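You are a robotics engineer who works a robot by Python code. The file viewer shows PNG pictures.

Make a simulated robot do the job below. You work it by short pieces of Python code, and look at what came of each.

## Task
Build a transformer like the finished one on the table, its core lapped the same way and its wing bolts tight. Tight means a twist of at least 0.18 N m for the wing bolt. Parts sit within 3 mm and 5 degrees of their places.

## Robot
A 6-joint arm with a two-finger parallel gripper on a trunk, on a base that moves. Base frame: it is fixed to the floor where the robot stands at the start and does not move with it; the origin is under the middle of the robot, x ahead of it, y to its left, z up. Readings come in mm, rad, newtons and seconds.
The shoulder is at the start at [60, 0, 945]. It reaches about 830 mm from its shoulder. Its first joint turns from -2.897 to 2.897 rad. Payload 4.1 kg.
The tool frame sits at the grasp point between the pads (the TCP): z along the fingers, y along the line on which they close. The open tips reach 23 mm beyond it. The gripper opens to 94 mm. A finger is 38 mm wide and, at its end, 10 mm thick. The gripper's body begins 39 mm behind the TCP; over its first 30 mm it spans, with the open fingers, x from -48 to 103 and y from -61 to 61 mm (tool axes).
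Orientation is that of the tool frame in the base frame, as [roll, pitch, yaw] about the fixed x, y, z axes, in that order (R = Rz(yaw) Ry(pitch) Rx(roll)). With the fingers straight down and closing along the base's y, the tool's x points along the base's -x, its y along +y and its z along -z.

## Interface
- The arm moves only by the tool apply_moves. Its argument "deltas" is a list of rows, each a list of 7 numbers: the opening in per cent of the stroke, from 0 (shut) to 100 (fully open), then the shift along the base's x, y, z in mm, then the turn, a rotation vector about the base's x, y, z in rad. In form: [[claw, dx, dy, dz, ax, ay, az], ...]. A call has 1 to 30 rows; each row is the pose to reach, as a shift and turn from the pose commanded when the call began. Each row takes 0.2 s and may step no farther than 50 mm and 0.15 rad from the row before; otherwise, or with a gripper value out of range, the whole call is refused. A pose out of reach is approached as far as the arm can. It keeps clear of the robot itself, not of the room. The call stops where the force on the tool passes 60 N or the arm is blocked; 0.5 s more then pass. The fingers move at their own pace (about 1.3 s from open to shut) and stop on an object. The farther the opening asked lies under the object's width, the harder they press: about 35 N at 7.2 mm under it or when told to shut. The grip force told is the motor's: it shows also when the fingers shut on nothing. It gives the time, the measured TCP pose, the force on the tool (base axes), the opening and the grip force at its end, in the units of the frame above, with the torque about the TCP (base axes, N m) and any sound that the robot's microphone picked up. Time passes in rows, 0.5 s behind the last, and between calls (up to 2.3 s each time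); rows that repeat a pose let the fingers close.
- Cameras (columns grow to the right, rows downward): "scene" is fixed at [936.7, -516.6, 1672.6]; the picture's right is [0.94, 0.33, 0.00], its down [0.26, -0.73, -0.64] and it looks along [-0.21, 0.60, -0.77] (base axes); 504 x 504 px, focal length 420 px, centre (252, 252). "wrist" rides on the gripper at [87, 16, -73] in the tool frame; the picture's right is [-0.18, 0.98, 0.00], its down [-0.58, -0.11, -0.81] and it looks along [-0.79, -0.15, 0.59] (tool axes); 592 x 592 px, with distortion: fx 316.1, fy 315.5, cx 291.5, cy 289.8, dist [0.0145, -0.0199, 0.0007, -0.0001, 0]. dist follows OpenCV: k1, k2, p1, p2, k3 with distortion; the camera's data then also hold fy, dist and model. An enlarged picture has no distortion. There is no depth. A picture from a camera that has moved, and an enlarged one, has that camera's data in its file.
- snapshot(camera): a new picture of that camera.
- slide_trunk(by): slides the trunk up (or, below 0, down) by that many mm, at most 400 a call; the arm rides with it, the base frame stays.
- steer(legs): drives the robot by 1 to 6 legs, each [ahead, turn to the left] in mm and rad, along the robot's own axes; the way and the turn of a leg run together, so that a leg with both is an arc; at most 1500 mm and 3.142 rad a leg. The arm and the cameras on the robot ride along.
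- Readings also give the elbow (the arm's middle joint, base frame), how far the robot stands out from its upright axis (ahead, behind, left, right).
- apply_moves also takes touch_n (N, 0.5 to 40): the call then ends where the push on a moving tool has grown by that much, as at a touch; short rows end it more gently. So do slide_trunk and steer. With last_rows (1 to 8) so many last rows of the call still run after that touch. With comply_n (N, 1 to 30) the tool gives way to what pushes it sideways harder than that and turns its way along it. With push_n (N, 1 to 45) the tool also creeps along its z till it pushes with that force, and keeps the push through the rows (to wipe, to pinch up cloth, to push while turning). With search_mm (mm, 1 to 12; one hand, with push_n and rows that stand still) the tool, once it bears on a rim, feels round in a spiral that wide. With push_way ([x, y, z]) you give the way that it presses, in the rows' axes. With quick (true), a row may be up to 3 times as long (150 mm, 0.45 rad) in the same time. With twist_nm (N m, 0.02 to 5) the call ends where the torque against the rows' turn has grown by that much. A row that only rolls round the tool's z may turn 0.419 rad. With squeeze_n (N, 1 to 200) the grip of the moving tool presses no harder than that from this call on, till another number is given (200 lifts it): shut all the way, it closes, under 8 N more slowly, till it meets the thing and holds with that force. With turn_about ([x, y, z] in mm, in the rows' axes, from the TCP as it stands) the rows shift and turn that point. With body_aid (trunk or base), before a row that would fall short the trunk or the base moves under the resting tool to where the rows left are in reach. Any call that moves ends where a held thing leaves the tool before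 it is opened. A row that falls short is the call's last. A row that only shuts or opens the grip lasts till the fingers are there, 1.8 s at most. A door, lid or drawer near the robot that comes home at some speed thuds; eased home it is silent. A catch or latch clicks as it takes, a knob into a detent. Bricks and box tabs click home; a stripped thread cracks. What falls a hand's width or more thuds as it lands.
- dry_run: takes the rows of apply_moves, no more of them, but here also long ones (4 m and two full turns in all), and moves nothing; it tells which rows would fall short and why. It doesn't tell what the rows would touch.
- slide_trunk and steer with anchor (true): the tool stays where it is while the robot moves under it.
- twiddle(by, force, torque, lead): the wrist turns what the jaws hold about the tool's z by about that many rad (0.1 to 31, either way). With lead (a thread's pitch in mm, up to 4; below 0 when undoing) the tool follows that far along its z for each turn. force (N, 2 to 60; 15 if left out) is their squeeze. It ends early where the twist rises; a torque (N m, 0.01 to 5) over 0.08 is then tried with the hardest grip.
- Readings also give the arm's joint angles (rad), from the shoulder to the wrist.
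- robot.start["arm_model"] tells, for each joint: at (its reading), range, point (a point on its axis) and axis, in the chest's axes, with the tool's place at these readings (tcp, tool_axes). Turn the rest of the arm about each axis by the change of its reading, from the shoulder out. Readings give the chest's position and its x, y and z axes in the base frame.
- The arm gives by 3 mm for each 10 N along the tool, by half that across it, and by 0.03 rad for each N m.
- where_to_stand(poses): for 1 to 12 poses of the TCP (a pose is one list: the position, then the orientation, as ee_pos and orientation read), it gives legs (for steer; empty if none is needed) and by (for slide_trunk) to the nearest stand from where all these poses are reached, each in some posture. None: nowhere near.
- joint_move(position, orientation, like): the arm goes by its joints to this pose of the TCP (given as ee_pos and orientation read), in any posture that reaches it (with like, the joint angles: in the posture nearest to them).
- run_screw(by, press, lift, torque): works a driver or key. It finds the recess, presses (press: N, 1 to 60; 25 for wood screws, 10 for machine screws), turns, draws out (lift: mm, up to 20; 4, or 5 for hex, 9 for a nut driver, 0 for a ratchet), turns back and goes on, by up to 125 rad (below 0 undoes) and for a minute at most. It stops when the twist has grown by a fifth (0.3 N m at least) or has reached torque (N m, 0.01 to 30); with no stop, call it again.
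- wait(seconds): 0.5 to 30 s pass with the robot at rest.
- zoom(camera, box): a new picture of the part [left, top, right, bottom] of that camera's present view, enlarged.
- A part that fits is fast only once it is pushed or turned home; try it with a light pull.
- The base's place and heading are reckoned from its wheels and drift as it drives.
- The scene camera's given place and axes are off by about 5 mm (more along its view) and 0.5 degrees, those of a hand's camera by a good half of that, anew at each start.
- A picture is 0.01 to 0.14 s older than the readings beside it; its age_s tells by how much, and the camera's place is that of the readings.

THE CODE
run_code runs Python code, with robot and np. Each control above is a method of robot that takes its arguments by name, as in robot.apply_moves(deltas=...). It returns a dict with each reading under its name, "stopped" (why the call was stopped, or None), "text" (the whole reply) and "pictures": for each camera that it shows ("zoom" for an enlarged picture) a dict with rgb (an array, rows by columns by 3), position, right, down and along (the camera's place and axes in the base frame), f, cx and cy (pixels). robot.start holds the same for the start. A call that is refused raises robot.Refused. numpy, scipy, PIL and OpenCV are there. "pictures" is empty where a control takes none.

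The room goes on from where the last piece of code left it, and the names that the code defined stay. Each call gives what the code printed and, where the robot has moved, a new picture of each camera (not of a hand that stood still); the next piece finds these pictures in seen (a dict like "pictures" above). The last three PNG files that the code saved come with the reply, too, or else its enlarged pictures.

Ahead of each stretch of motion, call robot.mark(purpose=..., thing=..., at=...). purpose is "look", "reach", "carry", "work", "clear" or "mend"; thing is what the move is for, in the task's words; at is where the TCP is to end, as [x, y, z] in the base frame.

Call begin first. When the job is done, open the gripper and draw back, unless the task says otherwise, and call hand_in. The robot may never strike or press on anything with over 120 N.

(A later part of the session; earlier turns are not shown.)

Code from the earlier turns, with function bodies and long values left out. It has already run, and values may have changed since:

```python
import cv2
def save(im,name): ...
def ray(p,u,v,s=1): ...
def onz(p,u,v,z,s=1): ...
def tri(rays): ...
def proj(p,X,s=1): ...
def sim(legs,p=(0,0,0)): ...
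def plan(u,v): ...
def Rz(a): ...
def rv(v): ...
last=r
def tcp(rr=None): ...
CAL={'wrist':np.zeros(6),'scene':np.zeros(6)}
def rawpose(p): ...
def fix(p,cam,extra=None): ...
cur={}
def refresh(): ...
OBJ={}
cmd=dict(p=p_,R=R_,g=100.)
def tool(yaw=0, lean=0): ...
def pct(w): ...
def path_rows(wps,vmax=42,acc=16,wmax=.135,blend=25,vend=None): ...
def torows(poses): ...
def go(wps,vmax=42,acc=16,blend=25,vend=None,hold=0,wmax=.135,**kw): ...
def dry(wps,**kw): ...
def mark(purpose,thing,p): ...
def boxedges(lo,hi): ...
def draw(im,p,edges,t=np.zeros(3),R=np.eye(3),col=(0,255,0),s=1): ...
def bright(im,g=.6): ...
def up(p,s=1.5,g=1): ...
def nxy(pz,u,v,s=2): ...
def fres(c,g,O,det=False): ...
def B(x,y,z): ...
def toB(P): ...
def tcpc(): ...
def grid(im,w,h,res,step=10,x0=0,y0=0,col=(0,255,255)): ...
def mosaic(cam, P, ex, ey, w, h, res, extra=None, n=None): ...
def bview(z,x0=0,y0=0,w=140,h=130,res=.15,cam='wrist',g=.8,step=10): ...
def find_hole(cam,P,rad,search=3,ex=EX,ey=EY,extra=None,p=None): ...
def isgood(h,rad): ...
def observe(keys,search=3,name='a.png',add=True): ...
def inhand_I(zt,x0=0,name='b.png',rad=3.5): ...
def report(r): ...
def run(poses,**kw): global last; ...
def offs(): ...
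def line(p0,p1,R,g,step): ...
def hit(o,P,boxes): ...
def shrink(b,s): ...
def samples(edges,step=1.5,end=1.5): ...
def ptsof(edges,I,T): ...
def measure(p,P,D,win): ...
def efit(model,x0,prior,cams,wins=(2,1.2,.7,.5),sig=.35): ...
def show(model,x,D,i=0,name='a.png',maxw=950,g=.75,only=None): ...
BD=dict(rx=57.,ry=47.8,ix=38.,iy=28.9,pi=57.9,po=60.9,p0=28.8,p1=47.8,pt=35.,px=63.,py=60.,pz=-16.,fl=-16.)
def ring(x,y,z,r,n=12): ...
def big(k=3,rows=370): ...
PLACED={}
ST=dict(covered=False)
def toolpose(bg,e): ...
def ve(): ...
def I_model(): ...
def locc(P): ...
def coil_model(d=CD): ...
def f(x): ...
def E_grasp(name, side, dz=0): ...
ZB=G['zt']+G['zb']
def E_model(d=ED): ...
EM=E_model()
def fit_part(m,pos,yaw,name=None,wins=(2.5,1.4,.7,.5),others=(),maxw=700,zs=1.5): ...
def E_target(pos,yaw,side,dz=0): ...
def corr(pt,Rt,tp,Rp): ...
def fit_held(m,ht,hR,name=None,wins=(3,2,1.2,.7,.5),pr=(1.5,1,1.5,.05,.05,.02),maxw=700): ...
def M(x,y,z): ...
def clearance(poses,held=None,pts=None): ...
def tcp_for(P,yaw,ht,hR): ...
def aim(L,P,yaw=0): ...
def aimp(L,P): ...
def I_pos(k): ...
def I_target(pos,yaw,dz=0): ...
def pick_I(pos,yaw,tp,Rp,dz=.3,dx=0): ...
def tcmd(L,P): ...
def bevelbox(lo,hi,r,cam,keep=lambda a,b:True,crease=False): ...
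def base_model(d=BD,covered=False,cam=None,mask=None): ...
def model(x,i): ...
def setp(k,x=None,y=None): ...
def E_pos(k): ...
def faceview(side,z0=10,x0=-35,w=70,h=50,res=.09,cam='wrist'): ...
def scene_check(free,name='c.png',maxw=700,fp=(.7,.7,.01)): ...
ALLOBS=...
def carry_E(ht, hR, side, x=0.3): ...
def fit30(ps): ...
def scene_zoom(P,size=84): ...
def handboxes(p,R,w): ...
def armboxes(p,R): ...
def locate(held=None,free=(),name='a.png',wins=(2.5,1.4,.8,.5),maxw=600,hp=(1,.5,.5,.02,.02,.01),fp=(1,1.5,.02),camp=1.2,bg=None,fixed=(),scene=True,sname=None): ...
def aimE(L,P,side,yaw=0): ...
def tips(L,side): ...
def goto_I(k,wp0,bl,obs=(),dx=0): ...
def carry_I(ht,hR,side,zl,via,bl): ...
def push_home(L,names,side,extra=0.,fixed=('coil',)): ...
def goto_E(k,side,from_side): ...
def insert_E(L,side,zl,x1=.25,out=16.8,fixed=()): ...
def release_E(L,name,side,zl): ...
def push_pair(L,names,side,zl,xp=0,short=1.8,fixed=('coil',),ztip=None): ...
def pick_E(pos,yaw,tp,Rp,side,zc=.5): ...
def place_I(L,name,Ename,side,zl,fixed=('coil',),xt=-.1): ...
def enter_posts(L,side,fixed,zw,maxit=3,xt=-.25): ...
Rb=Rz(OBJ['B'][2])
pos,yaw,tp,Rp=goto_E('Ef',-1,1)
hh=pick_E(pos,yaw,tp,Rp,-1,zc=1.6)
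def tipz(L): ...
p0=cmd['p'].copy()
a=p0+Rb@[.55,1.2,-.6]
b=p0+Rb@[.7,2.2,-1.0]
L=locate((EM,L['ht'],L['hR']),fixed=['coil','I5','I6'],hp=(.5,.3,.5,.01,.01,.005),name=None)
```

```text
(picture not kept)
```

```python
p0=cmd['p'].copy();b=p0+Rb@[.7,.6,-.4]
r=run([(b,cmd['R'],0.)])
L=locate((EM,L['ht'],L['hR']),fixed=['coil','I5','I6'],hp=(.5,.3,.5,.01,.01,.005),name=None);print('tips',tips(L,-1),tipz(L))
if tips(L,-1)>0 and tipz(L).max()<31.3:
    p0=cmd['p'].copy();a=p0+Rb@[0,5,0];b=aimp(L,(.1,-54.6,L['P'][2]))
    r=run(line(p0,a,cmd['R'],0.,1.7)+line(a,b,cmd['R'],0.,5),touch_n=5)
    L=locate((EM,L['ht'],L['hR']),free=['coil'],fixed=['I6'],hp=(.7,.4,.7,.02,.02,.01),fp=(.3,.3,.005),maxw=450)
```

```text
t 248.2 p [ 536.71 -568.48  883.3 ] B [ 27.04 -95.41] err [ 0.26 -1.41  3.04] [-1.  4.  2.] F [-0.2 -1.1 -1. ] M [0.03 0.08 0.07] w 18.3 35.3
cam e [-0.11 -1.41  1.38] [ 0.5 -1.5 -1.8] sd [0.18 0.17 0.13] scene e [-0.14 -0.09 -0.05] tcp in B [ 26.32 -96.18  60.9 ] yaw 0.01 -cmd [-0.54 -2.19  3.31]
held in B [  0.17 -96.06  30.72] deg [-0.37 -0.08 -0.03] | slip [ 0.01 -0.    0.01] [ 0.04 -0.01  0.01]
tips 0.1983163191701947 [31.06 31.12 31.17 31.22]
t 250.9 p [ 533.12 -526.29  881.7 ] B [ 25.59 -53.09] err [-1.17 -0.62  1.44] [-4. -1. -0.] F [-0.6 -0.4 -1. ] M [-0.02  0.04  0.05] w 18.3 35.3
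cam e [-1.41 -0.16  0.25] [ 2.  -1.4  0.2] sd [0.17 0.16 0.13] scene e [-0.14 -0.12 -0.06] tcp in B [ 26.1  -54.18  60.43] yaw 0.01 -cmd [-0.69 -1.66  2.84]
held in B [  0.05 -54.21  30.47] deg [-0.44 -0.34  0.19] | slip [ 0.11 -0.1  -0.28] [-0.13 -0.44  0.22]
coil [0.86 0.02] yaw -0.05 sd [0.06 0.05] 0.07
at 251 s; pictures: scene, wrist, a.png
```

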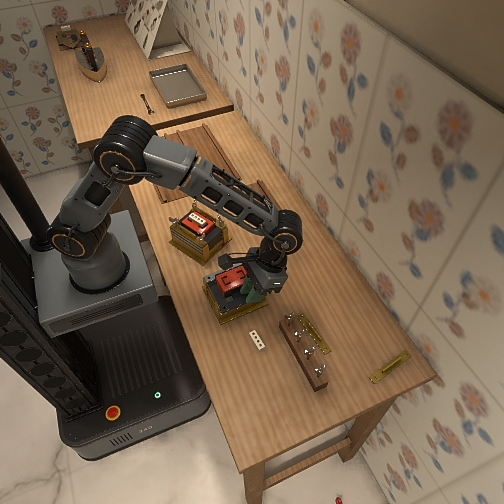

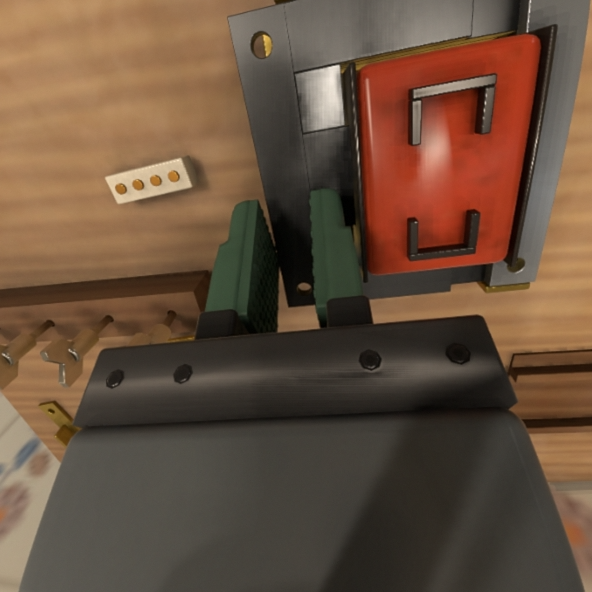

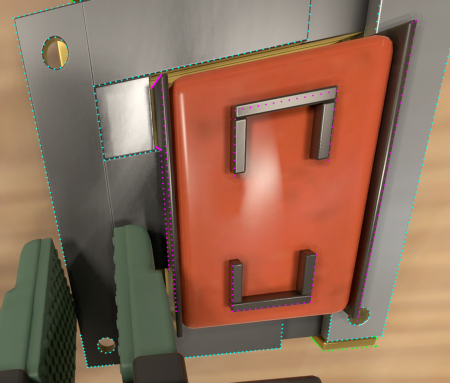

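```python
PLACED['E6']=(EM,L['P'][0],L['P'][1],30,np.pi+L['ang'][2])
mark('work','E lamination',B(0,-58,ZB+48))
p0=cmd['p'].copy();R0=cmd['R'];run([(p0,R0,pct(23))])
Rn=tool(OBJ['B'][2]-.002);a=B(0,-79,ZB+63)+[0.3,1.3,-2]
go([(p0+[0,0,13],R0,pct(23)),(a,Rn,0.)],blend=5,vmax=25,acc=10,wmax=.11)
assert last['width']<4
b=a+[0,0,-12];c_=b+Rb@[0,3,-3.5];d_=c_+Rb@[0,16.5,0]
r=run(line(a,b,Rn,0.,5)+[(c_,Rn,0.)]+line(c_,d_,Rn,0.,4),touch_n=10)
setp('E6',y=-41)
L=locate(free=['E6'],fixed=['coil','I6'],maxw=500)
```

```text
t 251.7 p [ 533.19 -526.07  881.7 ] B [ 25.66 -52.88] err [-1.11 -0.41  1.44] [-4. -1. -2.] F [-0.   0.3 -0.3] M [-0.01  0.01  0.  ] w 23.3 0.1
    ['mean force: [1.53, -1.33, -0.28]']
t 253.0 p [ 526.93 -533.91  892.4 ] B [ 19.01 -60.39] err [-0.11 -0.59  1.91] [-5. 13.  3.] F [-0.   0.4  0.3] M [ 0.   -0.04 -0.02] w 0.0 24.4
    ['stopped in row 5: the held thing left the tool; the commanded pose is now the measured one']
Traceback (most recent call last):
  File "code118", line 9, in <module>
    r=run(line(a,b,Rn,0.,5)+[(c_,Rn,0.)]+line(c_,d_,Rn,0.,4),touch_n=10)
  File "code28", line 12, in run
    r=robot.apply_moves(deltas=torows(ch),**kw);last=r
Refused: row 1 steps farther than a row can; nothing moved
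at 253 s; pictures: scene, wrist
```

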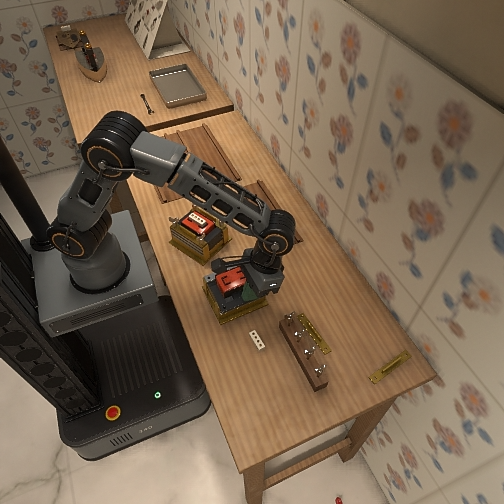

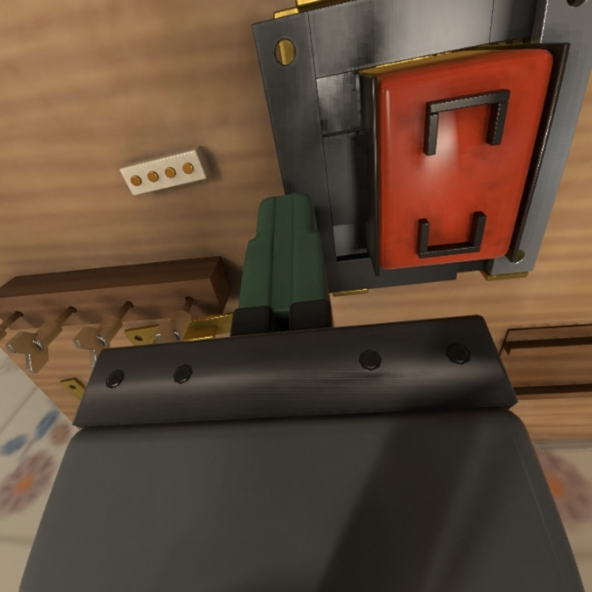

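```python
import inspect
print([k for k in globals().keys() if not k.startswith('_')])
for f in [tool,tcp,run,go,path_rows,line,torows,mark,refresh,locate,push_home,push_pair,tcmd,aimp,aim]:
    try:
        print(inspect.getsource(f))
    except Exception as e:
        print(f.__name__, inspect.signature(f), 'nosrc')
print(cmd, tcp())
```

```text
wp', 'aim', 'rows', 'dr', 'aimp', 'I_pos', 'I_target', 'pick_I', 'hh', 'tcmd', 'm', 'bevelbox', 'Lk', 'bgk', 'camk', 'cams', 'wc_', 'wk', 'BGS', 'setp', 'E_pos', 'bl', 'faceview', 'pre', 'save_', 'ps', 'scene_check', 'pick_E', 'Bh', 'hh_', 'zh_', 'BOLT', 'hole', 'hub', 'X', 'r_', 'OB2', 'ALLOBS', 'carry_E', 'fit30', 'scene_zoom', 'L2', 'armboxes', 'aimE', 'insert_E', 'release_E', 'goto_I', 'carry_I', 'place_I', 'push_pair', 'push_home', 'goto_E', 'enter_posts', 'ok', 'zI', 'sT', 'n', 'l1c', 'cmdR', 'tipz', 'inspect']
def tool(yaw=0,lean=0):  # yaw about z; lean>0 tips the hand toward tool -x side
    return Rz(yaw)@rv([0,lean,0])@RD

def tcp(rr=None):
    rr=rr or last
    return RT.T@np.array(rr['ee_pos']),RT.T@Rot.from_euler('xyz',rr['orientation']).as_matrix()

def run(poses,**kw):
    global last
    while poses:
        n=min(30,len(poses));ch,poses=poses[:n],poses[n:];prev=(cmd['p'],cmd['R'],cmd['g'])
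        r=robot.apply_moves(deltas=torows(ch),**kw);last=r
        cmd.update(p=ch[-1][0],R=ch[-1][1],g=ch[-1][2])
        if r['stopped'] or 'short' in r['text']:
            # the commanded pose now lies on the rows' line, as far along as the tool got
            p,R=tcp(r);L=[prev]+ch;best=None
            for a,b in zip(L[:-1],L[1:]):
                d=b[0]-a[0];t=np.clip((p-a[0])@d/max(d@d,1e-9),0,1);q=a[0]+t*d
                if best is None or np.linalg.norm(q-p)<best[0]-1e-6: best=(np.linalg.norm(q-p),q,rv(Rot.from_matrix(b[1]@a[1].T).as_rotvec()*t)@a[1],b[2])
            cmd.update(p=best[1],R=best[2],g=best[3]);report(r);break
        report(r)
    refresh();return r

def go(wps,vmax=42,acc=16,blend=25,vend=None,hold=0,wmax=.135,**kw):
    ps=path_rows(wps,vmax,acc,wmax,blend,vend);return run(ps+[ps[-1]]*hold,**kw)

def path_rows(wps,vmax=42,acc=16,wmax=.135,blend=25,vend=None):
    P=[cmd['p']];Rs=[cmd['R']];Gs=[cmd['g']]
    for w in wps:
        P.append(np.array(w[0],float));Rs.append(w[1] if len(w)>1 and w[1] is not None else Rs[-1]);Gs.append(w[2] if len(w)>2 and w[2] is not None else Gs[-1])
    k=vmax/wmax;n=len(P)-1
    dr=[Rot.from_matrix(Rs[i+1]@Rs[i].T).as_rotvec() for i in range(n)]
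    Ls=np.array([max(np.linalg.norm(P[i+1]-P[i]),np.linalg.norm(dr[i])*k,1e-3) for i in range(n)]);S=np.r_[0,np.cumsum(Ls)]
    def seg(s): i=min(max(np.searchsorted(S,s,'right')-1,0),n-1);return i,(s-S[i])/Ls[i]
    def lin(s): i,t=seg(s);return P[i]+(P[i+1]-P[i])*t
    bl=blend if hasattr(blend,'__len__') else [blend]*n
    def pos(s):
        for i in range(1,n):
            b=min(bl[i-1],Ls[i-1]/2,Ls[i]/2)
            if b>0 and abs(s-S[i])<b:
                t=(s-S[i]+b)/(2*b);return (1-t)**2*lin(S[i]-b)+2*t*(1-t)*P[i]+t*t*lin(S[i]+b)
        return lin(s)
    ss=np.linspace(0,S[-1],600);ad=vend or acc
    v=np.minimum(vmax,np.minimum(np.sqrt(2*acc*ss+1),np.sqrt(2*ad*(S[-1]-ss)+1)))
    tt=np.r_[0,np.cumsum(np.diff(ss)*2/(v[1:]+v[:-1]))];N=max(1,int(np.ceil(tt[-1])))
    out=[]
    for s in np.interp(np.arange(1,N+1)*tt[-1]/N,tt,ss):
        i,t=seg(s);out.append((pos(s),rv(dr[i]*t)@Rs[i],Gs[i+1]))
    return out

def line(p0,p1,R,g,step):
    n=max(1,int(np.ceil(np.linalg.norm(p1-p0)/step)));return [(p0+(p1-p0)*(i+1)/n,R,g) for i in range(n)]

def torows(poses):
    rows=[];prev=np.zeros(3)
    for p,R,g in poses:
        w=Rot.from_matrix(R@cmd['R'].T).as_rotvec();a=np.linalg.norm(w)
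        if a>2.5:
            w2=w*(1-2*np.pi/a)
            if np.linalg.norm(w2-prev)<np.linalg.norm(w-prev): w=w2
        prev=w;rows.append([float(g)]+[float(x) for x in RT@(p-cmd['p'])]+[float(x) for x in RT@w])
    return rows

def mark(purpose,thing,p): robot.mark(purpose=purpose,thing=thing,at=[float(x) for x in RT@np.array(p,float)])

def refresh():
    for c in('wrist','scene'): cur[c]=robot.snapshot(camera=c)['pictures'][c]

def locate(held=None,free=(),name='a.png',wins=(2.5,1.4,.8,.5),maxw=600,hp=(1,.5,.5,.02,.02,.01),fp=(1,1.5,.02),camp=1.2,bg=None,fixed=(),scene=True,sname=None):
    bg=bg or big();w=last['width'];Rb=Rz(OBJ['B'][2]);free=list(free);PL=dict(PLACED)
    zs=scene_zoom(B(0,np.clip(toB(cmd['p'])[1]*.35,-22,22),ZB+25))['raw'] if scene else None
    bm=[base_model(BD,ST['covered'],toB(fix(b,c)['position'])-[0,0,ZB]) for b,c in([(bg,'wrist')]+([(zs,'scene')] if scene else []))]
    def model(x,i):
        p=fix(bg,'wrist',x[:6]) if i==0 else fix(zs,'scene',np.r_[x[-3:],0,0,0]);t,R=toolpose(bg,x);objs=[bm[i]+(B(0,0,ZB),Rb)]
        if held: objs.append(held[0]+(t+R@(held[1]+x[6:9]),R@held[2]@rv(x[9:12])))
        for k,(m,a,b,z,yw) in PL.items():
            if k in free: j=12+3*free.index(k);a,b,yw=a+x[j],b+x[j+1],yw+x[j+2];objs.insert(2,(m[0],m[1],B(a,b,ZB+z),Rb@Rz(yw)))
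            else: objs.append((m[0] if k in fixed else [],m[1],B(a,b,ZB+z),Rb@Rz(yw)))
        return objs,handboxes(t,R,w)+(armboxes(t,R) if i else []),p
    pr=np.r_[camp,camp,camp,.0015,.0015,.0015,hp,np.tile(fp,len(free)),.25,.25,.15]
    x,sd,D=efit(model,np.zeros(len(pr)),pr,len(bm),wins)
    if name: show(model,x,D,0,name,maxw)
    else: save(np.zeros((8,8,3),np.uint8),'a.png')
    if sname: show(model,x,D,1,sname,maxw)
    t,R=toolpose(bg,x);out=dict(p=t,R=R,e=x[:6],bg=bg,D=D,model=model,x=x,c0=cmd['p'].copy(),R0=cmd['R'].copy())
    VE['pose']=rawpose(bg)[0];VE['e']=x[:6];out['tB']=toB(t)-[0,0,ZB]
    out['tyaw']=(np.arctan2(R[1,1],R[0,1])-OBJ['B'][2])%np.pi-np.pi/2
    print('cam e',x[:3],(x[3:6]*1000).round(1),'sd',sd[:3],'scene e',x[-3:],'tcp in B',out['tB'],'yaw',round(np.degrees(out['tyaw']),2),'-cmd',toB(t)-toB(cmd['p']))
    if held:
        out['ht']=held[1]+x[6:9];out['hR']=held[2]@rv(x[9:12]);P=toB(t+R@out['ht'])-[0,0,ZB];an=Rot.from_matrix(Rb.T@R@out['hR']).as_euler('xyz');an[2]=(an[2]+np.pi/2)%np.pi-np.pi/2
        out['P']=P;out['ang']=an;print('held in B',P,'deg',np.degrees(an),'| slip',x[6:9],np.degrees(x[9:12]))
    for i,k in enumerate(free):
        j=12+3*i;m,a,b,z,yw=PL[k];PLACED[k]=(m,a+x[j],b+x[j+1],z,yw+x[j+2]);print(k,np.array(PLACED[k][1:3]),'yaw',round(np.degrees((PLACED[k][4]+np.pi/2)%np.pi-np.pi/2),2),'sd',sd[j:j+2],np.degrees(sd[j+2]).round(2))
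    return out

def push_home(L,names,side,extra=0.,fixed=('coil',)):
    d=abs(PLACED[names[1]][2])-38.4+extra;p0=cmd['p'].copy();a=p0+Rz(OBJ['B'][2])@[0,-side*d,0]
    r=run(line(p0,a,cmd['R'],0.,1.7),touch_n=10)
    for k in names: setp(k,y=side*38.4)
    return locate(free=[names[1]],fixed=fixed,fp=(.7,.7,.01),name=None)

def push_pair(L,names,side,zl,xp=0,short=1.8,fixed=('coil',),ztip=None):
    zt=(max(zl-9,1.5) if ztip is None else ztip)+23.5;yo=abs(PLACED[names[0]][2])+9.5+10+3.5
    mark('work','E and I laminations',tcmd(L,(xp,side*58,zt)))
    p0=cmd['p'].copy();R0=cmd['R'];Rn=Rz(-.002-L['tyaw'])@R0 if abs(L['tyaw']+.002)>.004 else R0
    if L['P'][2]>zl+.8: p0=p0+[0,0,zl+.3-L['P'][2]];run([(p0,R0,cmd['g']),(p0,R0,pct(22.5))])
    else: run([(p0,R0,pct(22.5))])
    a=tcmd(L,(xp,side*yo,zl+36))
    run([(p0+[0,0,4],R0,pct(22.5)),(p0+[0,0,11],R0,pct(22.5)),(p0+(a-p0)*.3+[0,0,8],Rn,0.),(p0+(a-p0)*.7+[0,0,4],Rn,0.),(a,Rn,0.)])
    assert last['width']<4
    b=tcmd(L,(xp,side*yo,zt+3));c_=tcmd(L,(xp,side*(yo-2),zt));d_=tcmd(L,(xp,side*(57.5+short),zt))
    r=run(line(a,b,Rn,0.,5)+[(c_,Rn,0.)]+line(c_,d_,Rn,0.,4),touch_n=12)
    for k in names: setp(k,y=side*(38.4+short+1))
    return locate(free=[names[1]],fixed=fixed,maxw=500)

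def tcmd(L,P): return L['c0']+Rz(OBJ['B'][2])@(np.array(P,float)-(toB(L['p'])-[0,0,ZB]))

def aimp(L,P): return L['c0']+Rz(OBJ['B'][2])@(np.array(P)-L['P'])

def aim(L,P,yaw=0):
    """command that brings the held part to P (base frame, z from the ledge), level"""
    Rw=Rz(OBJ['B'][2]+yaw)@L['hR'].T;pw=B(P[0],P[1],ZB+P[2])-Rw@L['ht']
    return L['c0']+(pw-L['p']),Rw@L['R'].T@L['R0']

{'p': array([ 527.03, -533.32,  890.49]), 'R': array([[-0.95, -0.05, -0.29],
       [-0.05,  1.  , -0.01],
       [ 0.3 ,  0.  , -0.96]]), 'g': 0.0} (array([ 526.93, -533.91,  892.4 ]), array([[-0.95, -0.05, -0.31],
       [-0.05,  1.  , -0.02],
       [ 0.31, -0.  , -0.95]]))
at 253 s; pictures: none, as the robot has not moved
```

```python
p_,R_=tcp();cmd.update(p=p_,R=R_,g=0.)
print(last['width'],PLACED['E6'][1:],PLACED['I6'][1:])
L=locate(free=['E6'],fixed=['coil','I6'],maxw=700,sname='b.png')
```

```text
0.0 (np.float64(0.05299304837312461), np.float64(-54.20677042276754), 30, np.float64(3.144927710626247)) (np.float64(-0.5518193076158467), 38.8, 30, np.float64(0.002294235156755992))
cam e [ 1.53  0.25 -0.62] [-1.2 -1.6 -0.8] sd [0.13 0.13 0.08] scene e [-0.13  0.07 -0.08] tcp in B [ 20.1  -60.47  70.23] yaw -0.02 -cmd [ 1.09 -0.08  0.5 ]
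E6 [  0.36 -53.31] yaw 0.29 sd [0.04 0.04] 0.05
at 253 s; pictures: a.png, b.png
```

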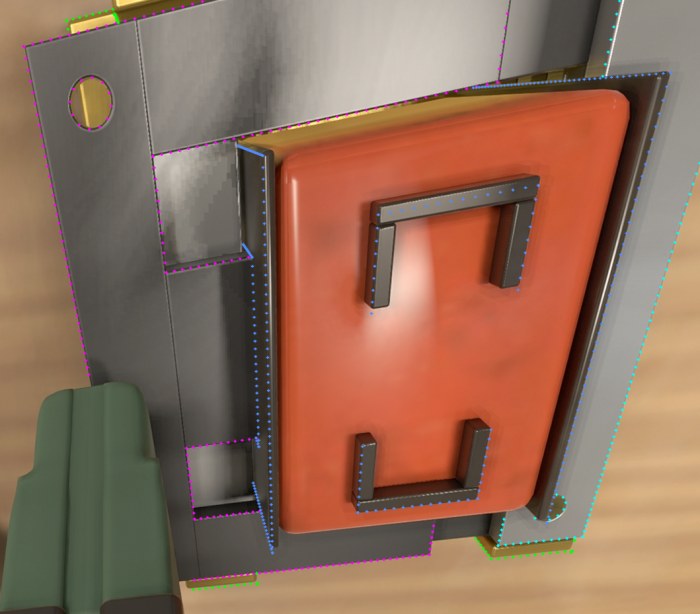

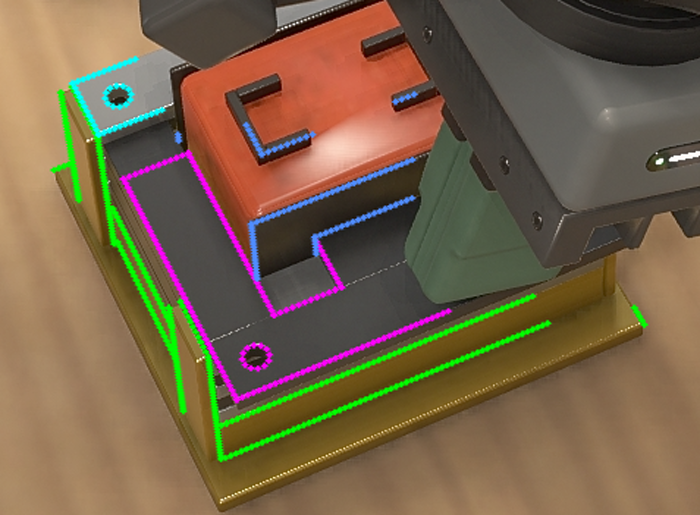

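```python
Rn=tool(OBJ['B'][2]-.002)
mark('work','E lamination',tcmd(L,(0,-58,51)))
a=tcmd(L,(0,-77,63))
go([(tcmd(L,(8,-72,70)),tool(OBJ['B'][2]-.002,0)@np.eye(3),0.),(a,Rn,0.)],vmax=20,acc=8,blend=6)
b=tcmd(L,(0,-77,53));c_=tcmd(L,(0,-75,50));d_=tcmd(L,(0,-59.3,50))
r=run(line(a,b,Rn,0.,5)+[(c_,Rn,0.)]+line(c_,d_,Rn,0.,4),touch_n=12)
setp('E6',y=-41)
L=locate(free=['E6'],fixed=['coil','I6'],maxw=700)
```

```text
t 254.4 p [ 509.24 -552.01  886.8 ] B [  0.44 -77.57] err [ 1.56 -0.58  1.63] [ 1. -1.  2.] F [ 0.6 -0.4 -0.4] M [ 0.    0.   -0.02] w 0.0 24.8
t 256.2 p [ 508.75 -533.99  872.6 ] B [  0.85 -59.55] err [ 1.96 -0.23  0.43] [1. 0. 2.] F [ 0.2 -0.5 -0.5] M [-0.01 -0.    0.  ] w 0.0 23.7
cam e [ 1.17 -0.    1.82] [-2.3 -0.6  3. ] sd [0.08 0.1  0.1 ] scene e [0.15 0.02 0.04] tcp in B [  0.1  -59.54  50.49] yaw 0.01 -cmd [ 1.19 -0.32  0.99]
E6 [  0.63 -40.74] yaw 0.07 sd [0.05 0.04] 0.05
at 256 s; pictures: scene, wrist, a.png
```

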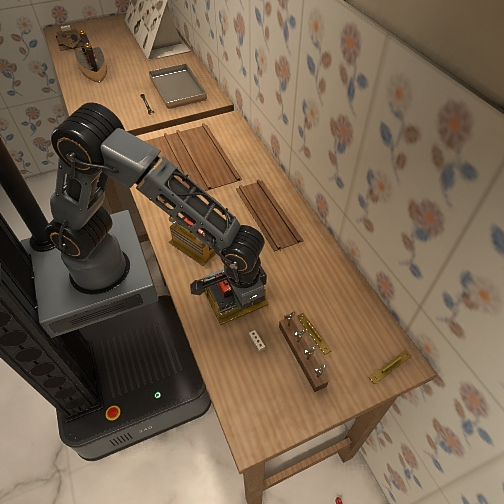

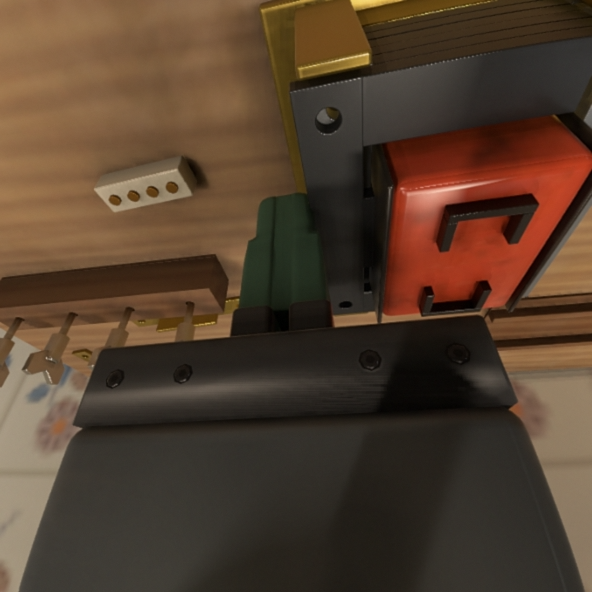

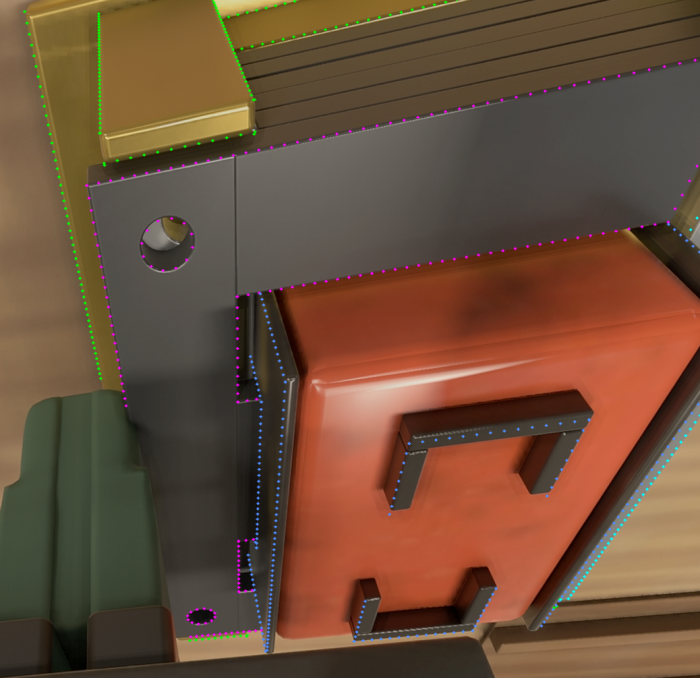

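```python
d=2.5;p0=cmd['p'].copy();a=p0+Rz(OBJ['B'][2])@[0,d,0]
r=run(line(p0,a,cmd['R'],0.,1.3),touch_n=10)
setp('E6',y=-38.3)
L=locate(free=['E6','I6'],fixed=['coil'],fp=(.7,.7,.01),maxw=700,sname='b.png')
```

```text
t 256.9 p [ 507.43 -530.42  871.9 ] B [ -0.28 -55.92] err [ 0.77  0.84 -0.27] [-1.  1.  0.] F [-0.  -1.3  0.1] M [-0.02  0.01 -0.05] w 0.0 24.6
cam e [ 0.3  -0.9   0.87] [0.  0.  1.9] sd [0.08 0.11 0.1 ] scene e [0.16 0.03 0.03] tcp in B [ -0.76 -57.5   50.38] yaw 0.0 -cmd [ 0.33 -0.78  0.89]
E6 [  0.39 -38.65] yaw -0.02 sd [0.04 0.04] 0.05
I6 [-0.61 37.51] yaw -2.38 sd [0.7  0.13] 0.22
at 257 s; pictures: scene, wrist, a.png, b.png
```

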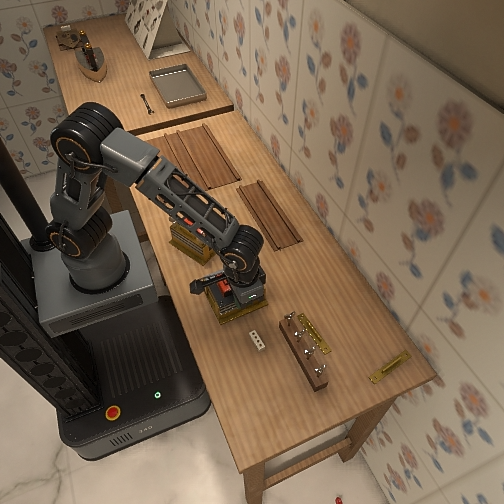

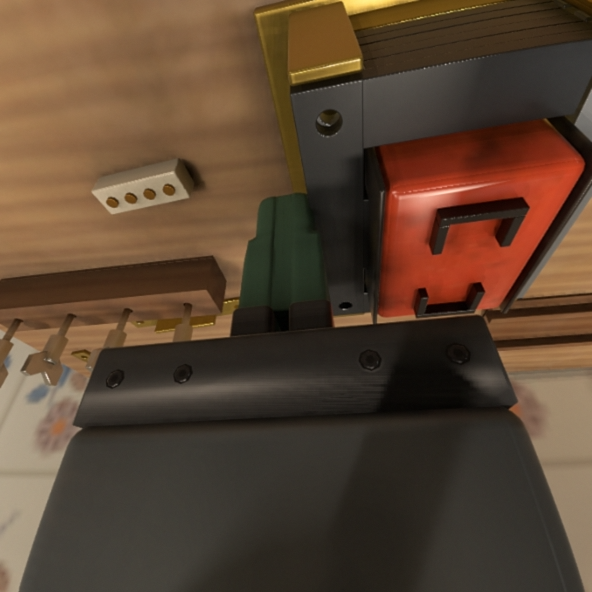

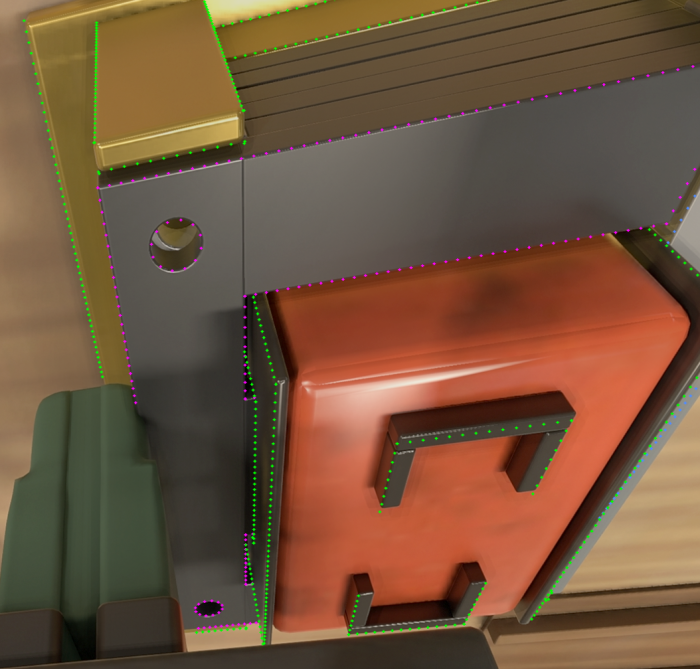

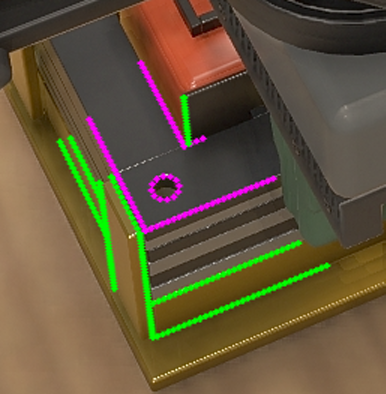

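```python
PLACED['I6']=(PLACED['I6'][0],-0.55,38.8,30,0.0023)
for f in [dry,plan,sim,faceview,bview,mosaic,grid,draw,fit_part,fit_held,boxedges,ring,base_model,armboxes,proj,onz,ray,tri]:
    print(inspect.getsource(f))
print(robot.start['arm_model'])
print(last['text'])
print(OBJ,CAL,BD,ST)
```

```text
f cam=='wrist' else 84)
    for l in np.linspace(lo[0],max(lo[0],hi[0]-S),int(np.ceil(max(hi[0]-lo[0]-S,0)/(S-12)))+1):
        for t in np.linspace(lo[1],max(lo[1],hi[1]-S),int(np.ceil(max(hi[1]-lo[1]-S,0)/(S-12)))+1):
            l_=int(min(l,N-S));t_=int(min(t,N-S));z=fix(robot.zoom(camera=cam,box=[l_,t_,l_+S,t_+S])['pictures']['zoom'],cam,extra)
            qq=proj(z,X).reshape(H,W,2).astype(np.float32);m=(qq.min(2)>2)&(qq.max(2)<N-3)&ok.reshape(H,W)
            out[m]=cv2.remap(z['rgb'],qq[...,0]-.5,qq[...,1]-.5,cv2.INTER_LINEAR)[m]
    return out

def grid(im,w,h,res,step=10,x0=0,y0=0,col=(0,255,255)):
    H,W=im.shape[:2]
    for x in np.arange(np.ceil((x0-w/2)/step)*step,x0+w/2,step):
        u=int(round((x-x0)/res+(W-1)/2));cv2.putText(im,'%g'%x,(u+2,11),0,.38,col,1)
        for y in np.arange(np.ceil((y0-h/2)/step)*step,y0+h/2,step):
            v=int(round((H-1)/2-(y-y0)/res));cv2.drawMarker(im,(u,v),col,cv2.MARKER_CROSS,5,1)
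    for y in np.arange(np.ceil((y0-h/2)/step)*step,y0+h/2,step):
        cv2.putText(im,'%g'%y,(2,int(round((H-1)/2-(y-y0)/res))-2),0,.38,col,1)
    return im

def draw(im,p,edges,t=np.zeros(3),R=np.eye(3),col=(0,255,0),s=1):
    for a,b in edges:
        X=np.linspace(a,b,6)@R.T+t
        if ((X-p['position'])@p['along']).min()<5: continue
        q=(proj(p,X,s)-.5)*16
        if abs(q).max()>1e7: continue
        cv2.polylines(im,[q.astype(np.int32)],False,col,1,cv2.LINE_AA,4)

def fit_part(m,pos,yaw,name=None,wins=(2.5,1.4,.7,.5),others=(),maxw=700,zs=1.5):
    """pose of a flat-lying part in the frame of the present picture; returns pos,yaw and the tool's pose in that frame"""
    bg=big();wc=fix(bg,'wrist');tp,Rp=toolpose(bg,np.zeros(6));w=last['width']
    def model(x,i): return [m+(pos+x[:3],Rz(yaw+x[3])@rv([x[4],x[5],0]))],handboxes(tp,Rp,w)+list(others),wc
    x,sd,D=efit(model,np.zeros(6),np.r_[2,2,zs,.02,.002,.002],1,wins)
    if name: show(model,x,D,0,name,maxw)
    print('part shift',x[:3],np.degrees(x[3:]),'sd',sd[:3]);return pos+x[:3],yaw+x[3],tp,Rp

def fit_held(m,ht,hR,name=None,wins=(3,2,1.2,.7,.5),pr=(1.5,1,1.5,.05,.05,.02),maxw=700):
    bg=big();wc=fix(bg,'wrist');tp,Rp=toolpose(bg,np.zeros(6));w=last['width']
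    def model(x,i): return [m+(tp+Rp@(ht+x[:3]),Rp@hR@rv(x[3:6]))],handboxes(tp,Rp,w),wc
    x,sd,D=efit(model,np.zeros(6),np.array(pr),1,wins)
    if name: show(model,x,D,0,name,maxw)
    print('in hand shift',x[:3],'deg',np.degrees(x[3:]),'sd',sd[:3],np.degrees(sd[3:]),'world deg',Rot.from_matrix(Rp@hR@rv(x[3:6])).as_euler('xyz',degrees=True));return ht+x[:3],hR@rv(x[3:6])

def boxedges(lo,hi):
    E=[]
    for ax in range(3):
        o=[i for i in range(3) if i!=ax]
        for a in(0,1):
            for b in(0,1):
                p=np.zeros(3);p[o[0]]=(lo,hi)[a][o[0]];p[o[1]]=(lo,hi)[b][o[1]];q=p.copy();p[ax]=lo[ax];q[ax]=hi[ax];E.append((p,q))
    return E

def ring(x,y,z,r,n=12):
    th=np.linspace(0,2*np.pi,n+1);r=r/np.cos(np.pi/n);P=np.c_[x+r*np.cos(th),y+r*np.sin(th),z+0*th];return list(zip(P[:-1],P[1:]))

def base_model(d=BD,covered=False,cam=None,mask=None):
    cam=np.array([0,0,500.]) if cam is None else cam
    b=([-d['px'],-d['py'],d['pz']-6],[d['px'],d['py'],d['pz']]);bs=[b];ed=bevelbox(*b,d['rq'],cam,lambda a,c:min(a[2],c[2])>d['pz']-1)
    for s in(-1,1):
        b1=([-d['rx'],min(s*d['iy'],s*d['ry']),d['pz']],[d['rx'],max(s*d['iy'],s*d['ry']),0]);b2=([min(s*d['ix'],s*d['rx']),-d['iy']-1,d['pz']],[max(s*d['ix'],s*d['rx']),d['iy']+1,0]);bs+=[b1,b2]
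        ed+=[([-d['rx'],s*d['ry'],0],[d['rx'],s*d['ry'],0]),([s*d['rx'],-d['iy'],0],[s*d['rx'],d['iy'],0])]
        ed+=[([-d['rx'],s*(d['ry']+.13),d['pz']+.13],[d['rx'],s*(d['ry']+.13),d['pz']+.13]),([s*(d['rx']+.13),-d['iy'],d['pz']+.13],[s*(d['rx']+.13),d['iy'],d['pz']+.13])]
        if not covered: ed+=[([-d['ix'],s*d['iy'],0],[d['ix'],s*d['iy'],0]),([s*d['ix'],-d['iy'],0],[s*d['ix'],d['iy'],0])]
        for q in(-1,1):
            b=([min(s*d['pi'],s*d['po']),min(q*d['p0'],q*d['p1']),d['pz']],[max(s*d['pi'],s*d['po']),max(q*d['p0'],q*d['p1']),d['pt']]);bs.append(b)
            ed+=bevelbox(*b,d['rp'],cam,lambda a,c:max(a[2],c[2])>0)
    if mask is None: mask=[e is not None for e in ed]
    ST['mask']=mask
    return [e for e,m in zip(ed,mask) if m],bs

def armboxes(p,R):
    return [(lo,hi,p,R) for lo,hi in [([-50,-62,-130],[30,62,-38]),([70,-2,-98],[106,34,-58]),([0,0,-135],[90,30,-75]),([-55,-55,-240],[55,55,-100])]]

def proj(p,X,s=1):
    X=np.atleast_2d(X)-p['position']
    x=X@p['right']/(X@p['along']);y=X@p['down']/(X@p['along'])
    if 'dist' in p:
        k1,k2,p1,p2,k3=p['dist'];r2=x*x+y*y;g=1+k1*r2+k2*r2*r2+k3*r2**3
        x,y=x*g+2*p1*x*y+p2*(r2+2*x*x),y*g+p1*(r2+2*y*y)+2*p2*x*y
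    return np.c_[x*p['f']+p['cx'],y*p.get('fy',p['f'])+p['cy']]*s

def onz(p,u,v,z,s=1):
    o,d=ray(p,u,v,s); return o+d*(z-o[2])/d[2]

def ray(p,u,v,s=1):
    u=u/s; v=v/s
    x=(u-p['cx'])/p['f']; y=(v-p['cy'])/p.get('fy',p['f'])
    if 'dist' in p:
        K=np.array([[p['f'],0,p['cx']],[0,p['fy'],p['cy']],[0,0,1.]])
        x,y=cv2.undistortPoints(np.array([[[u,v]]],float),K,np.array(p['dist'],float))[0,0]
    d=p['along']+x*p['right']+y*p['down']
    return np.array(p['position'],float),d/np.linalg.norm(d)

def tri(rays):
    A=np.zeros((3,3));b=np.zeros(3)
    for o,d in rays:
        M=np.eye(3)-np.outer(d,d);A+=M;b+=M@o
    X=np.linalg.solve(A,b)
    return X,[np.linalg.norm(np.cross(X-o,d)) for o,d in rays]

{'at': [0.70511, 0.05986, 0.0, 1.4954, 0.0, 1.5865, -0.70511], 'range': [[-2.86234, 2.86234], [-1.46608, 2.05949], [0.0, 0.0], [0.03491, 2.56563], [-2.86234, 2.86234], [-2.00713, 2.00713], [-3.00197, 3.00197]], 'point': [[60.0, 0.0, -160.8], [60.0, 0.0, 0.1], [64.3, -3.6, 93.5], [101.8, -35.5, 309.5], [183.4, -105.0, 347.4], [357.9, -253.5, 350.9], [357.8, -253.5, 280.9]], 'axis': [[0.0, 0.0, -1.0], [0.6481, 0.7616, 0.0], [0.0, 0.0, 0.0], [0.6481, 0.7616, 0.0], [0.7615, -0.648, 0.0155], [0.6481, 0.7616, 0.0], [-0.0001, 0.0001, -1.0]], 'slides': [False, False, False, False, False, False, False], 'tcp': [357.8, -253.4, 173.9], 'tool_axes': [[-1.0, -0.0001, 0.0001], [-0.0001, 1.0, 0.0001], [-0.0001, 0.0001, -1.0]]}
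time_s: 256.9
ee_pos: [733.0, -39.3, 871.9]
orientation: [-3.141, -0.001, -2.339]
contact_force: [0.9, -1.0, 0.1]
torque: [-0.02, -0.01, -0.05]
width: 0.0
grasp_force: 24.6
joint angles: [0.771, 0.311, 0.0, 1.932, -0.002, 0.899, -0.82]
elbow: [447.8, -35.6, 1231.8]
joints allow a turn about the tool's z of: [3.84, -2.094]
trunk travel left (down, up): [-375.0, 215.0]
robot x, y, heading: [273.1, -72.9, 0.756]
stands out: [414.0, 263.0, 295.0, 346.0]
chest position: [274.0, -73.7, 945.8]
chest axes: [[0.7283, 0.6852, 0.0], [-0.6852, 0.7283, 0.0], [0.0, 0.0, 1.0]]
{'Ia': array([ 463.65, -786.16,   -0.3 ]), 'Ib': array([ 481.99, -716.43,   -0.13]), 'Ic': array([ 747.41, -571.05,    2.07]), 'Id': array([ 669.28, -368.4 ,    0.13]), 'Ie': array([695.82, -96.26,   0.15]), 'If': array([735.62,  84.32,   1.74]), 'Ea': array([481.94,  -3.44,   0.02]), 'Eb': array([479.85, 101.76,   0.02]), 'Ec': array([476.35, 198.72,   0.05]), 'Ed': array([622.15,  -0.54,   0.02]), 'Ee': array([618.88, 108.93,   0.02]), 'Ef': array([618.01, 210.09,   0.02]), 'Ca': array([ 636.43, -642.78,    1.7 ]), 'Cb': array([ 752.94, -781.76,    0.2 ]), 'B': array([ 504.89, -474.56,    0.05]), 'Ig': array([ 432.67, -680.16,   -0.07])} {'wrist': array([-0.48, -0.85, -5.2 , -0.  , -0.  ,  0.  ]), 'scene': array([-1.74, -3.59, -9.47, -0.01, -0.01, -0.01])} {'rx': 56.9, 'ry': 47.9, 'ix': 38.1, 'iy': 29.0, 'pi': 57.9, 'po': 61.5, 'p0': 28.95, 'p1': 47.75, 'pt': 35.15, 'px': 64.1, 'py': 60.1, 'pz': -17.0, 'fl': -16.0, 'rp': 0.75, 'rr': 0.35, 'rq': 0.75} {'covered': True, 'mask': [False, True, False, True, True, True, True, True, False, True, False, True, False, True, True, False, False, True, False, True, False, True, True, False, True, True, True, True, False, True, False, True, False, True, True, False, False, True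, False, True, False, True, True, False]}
at 257 s; pictures: none, as the robot has not moved
```

```python
AM=robot.start['arm_model']
def fk(q,upto=7):
    R=np.eye(3);t=np.zeros(3);pts=[]
    for i in range(7):
        a=np.array(AM['axis'][i]);p=np.array(AM['point'][i]);pts.append(R@p+t)
        if np.linalg.norm(a)<.5: continue
        Ri=rv(a/np.linalg.norm(a)*(q[i]-AM['at'][i]));t=R@(p-Ri@p)+t;R=R@Ri
    return R@np.array(AM['tcp'])+t,R@np.array(AM['tool_axes']).T,pts
print(last.keys())
sc=fix(cur['scene'],'scene')
res=3;uu,vv=np.meshgrid(np.arange(-700,900,res),np.arange(400,-1200,-res))
q=proj(sc,np.c_[uu.ravel(),vv.ravel(),0*uu.ravel()]).reshape(uu.shape+(2,)).astype(np.float32)
im=cv2.remap(sc['rgb'],q[...,0]-.5,q[...,1]-.5,cv2.INTER_CUBIC)
im=grid(np.ascontiguousarray(bright(im,.75)),1600,1600,res,200,100,-400);save(im,'a.png')
```

```text
dict_keys(['stopped', 'text', 'time_s', 'ee_pos', 'orientation', 'contact_force', 'torque', 'width', 'grasp_force', 'joint angles', 'elbow', "joints allow a turn about the tool's z of", 'trunk travel left (down, up)', 'robot x, y, heading', 'stands out', 'chest position', 'chest axes', 'pictures'])
at 257 s; pictures: a.png
```

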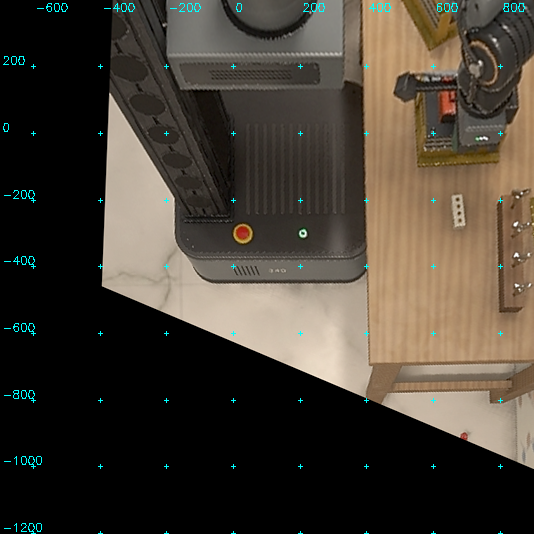

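```python
p0=cmd['p'].copy();Rc=tool(np.radians(-78.8))
end=np.array([503,-440,975.])
mark('clear','E lamination',end)
wps=[(p0+Rz(OBJ['B'][2])@[0,-7,8],None,0.),(p0+Rz(OBJ['B'][2])@[0,-8,50],None,0.),(end,Rc,pct(72))]
ps=path_rows(wps,vmax=36,acc=12,blend=[4,22]);print(clearance(ps[3:],pts=ALLOBS));dry(wps,vmax=36,acc=12,blend=[4,22])
go(wps,vmax=36,acc=12,blend=[4,22])
L=locate(free=['E6','I6'],fixed=['coil'],fp=(.7,.7,.01),maxw=800,sname='b.png')
```

```text
(np.float64(23.3), 'f+', 0)
15 every row is in reach
t 260.2 p [ 504.4  -438.41  976.4 ] B [ 1.34 36.13] err [1.4  1.59 1.4 ] [-3.  3. -2.] F [-1.  -0.2 -0.9] M [-0.01 -0.01  0.02] w 71.8 0.0
cam e [0.03 0.55 0.99] [3.3 1.5 3.4] sd [0.2  0.14 0.11] scene e [-0.06  0.02 -0.09] tcp in B [  0.57  34.81 154.3 ] yaw -81.58 -cmd [0.71 0.2  1.98]
E6 [  0.19 -38.3 ] yaw -0.06 sd [0.03 0.03] 0.03
I6 [-0.37 38.8 ] yaw 0.04 sd [0.03 0.04] 0.04
at 260 s; pictures: scene, wrist, a.png, b.png
```

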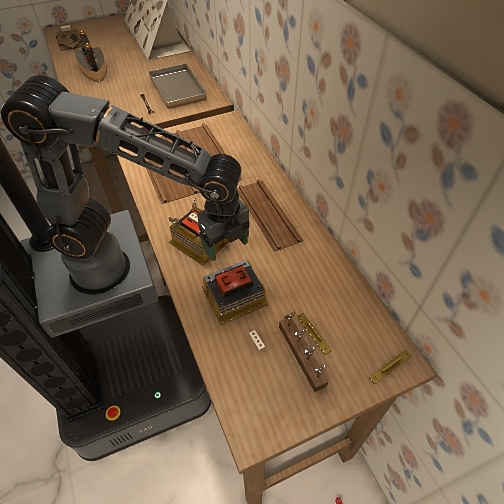

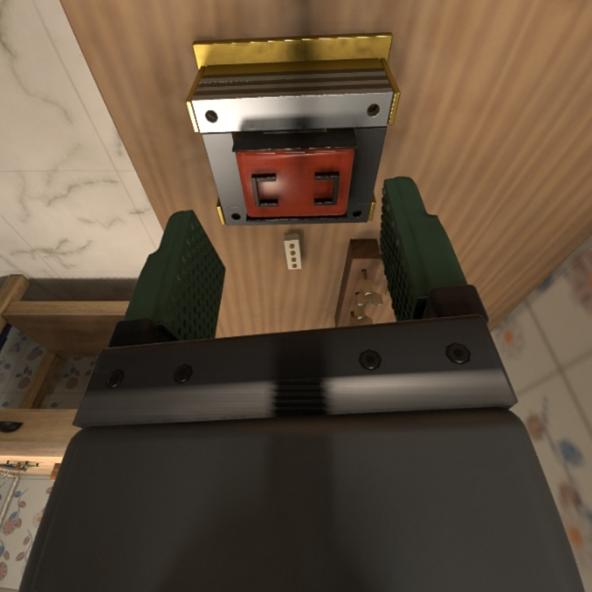

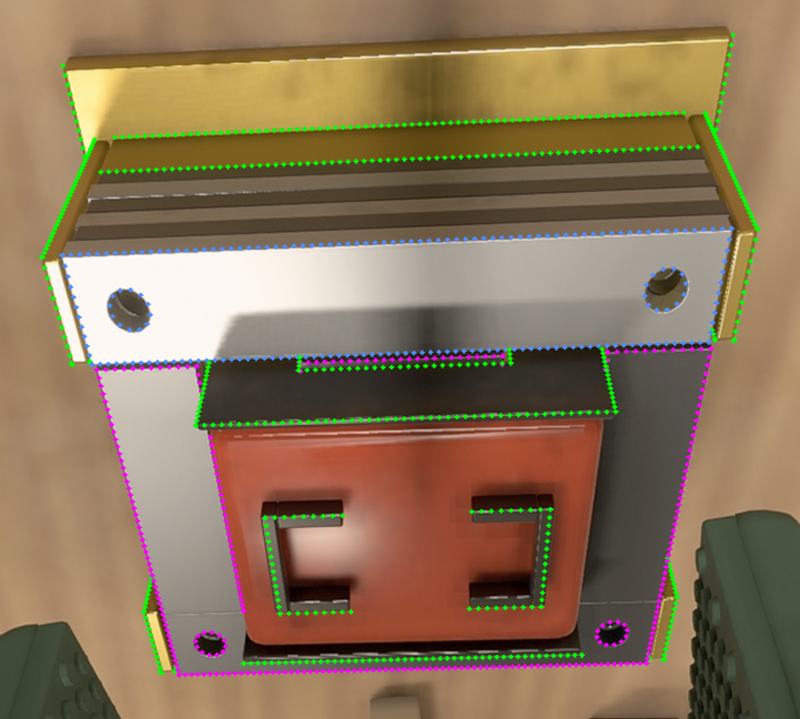

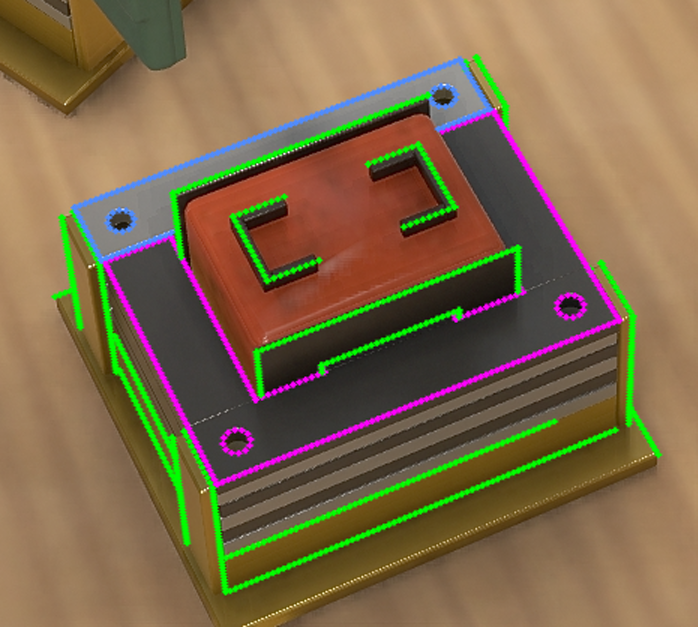

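```python
KEEP={'top':fix(L['bg'],'wrist',L['e'])}
wc=fix(cur['wrist'],'wrist')
for u_,v_ in[(20,278),(100,278),(150,278),(5,280),(0,300)]: print(u_,v_,onz(wc,u_,v_,0))
for u_,v_ in[(0,410),(70,410),(0,460),(60,460)]: print(u_,v_,[onz(wc,u_,v_,z).round(0) for z in(700,800)])
z=robot.zoom(camera='wrist',box=[0,250,250,500])['pictures']['zoom'];save(bright(z['rgb'],.7),'a.png')
sz={}
for k,P in dict(B=B(0,0,ZB+30),T=np.array([510,-605,810.]),Ca=np.array([636,-643,805.]),Cb=np.array([753,-782,805.]),H1=np.array([585,-640,850.]),H2=np.array([587,-720,850.]),M=B(-10,204,ZB+40)).items(): sz[k]=scene_zoom(P)
KEEP['sz']=sz
save(np.hstack([bright(sz[k]['rgb'],.8) for k in('Ca','Cb')]),'b.png');save(np.hstack([bright(sz[k]['rgb'],.8) for k in('T','M')]),'c.png')
```

```text
20 278 [ -964.08 -1711.99     0.  ]
100 278 [ -525.82 -1707.06     0.  ]
150 278 [ -255.24 -1703.65     0.  ]
5 280 [-1060.98 -1730.81     0.  ]
0 300 [-1235.55 -1929.54     0.  ]
0 410 [array([ -685., -1694.,   700.]), array([ -348., -1311.,   800.])]
70 410 [array([ -383., -1676.,   700.]), array([ -131., -1298.,   800.])]
0 460 [array([-1791., -3175.,   700.]), array([-1139., -2372.,   800.])]
60 460 [array([-1246., -3083.,   700.]), array([ -749., -2305.,   800.])]
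at 260 s; pictures: a.png, b.png, c.png
```

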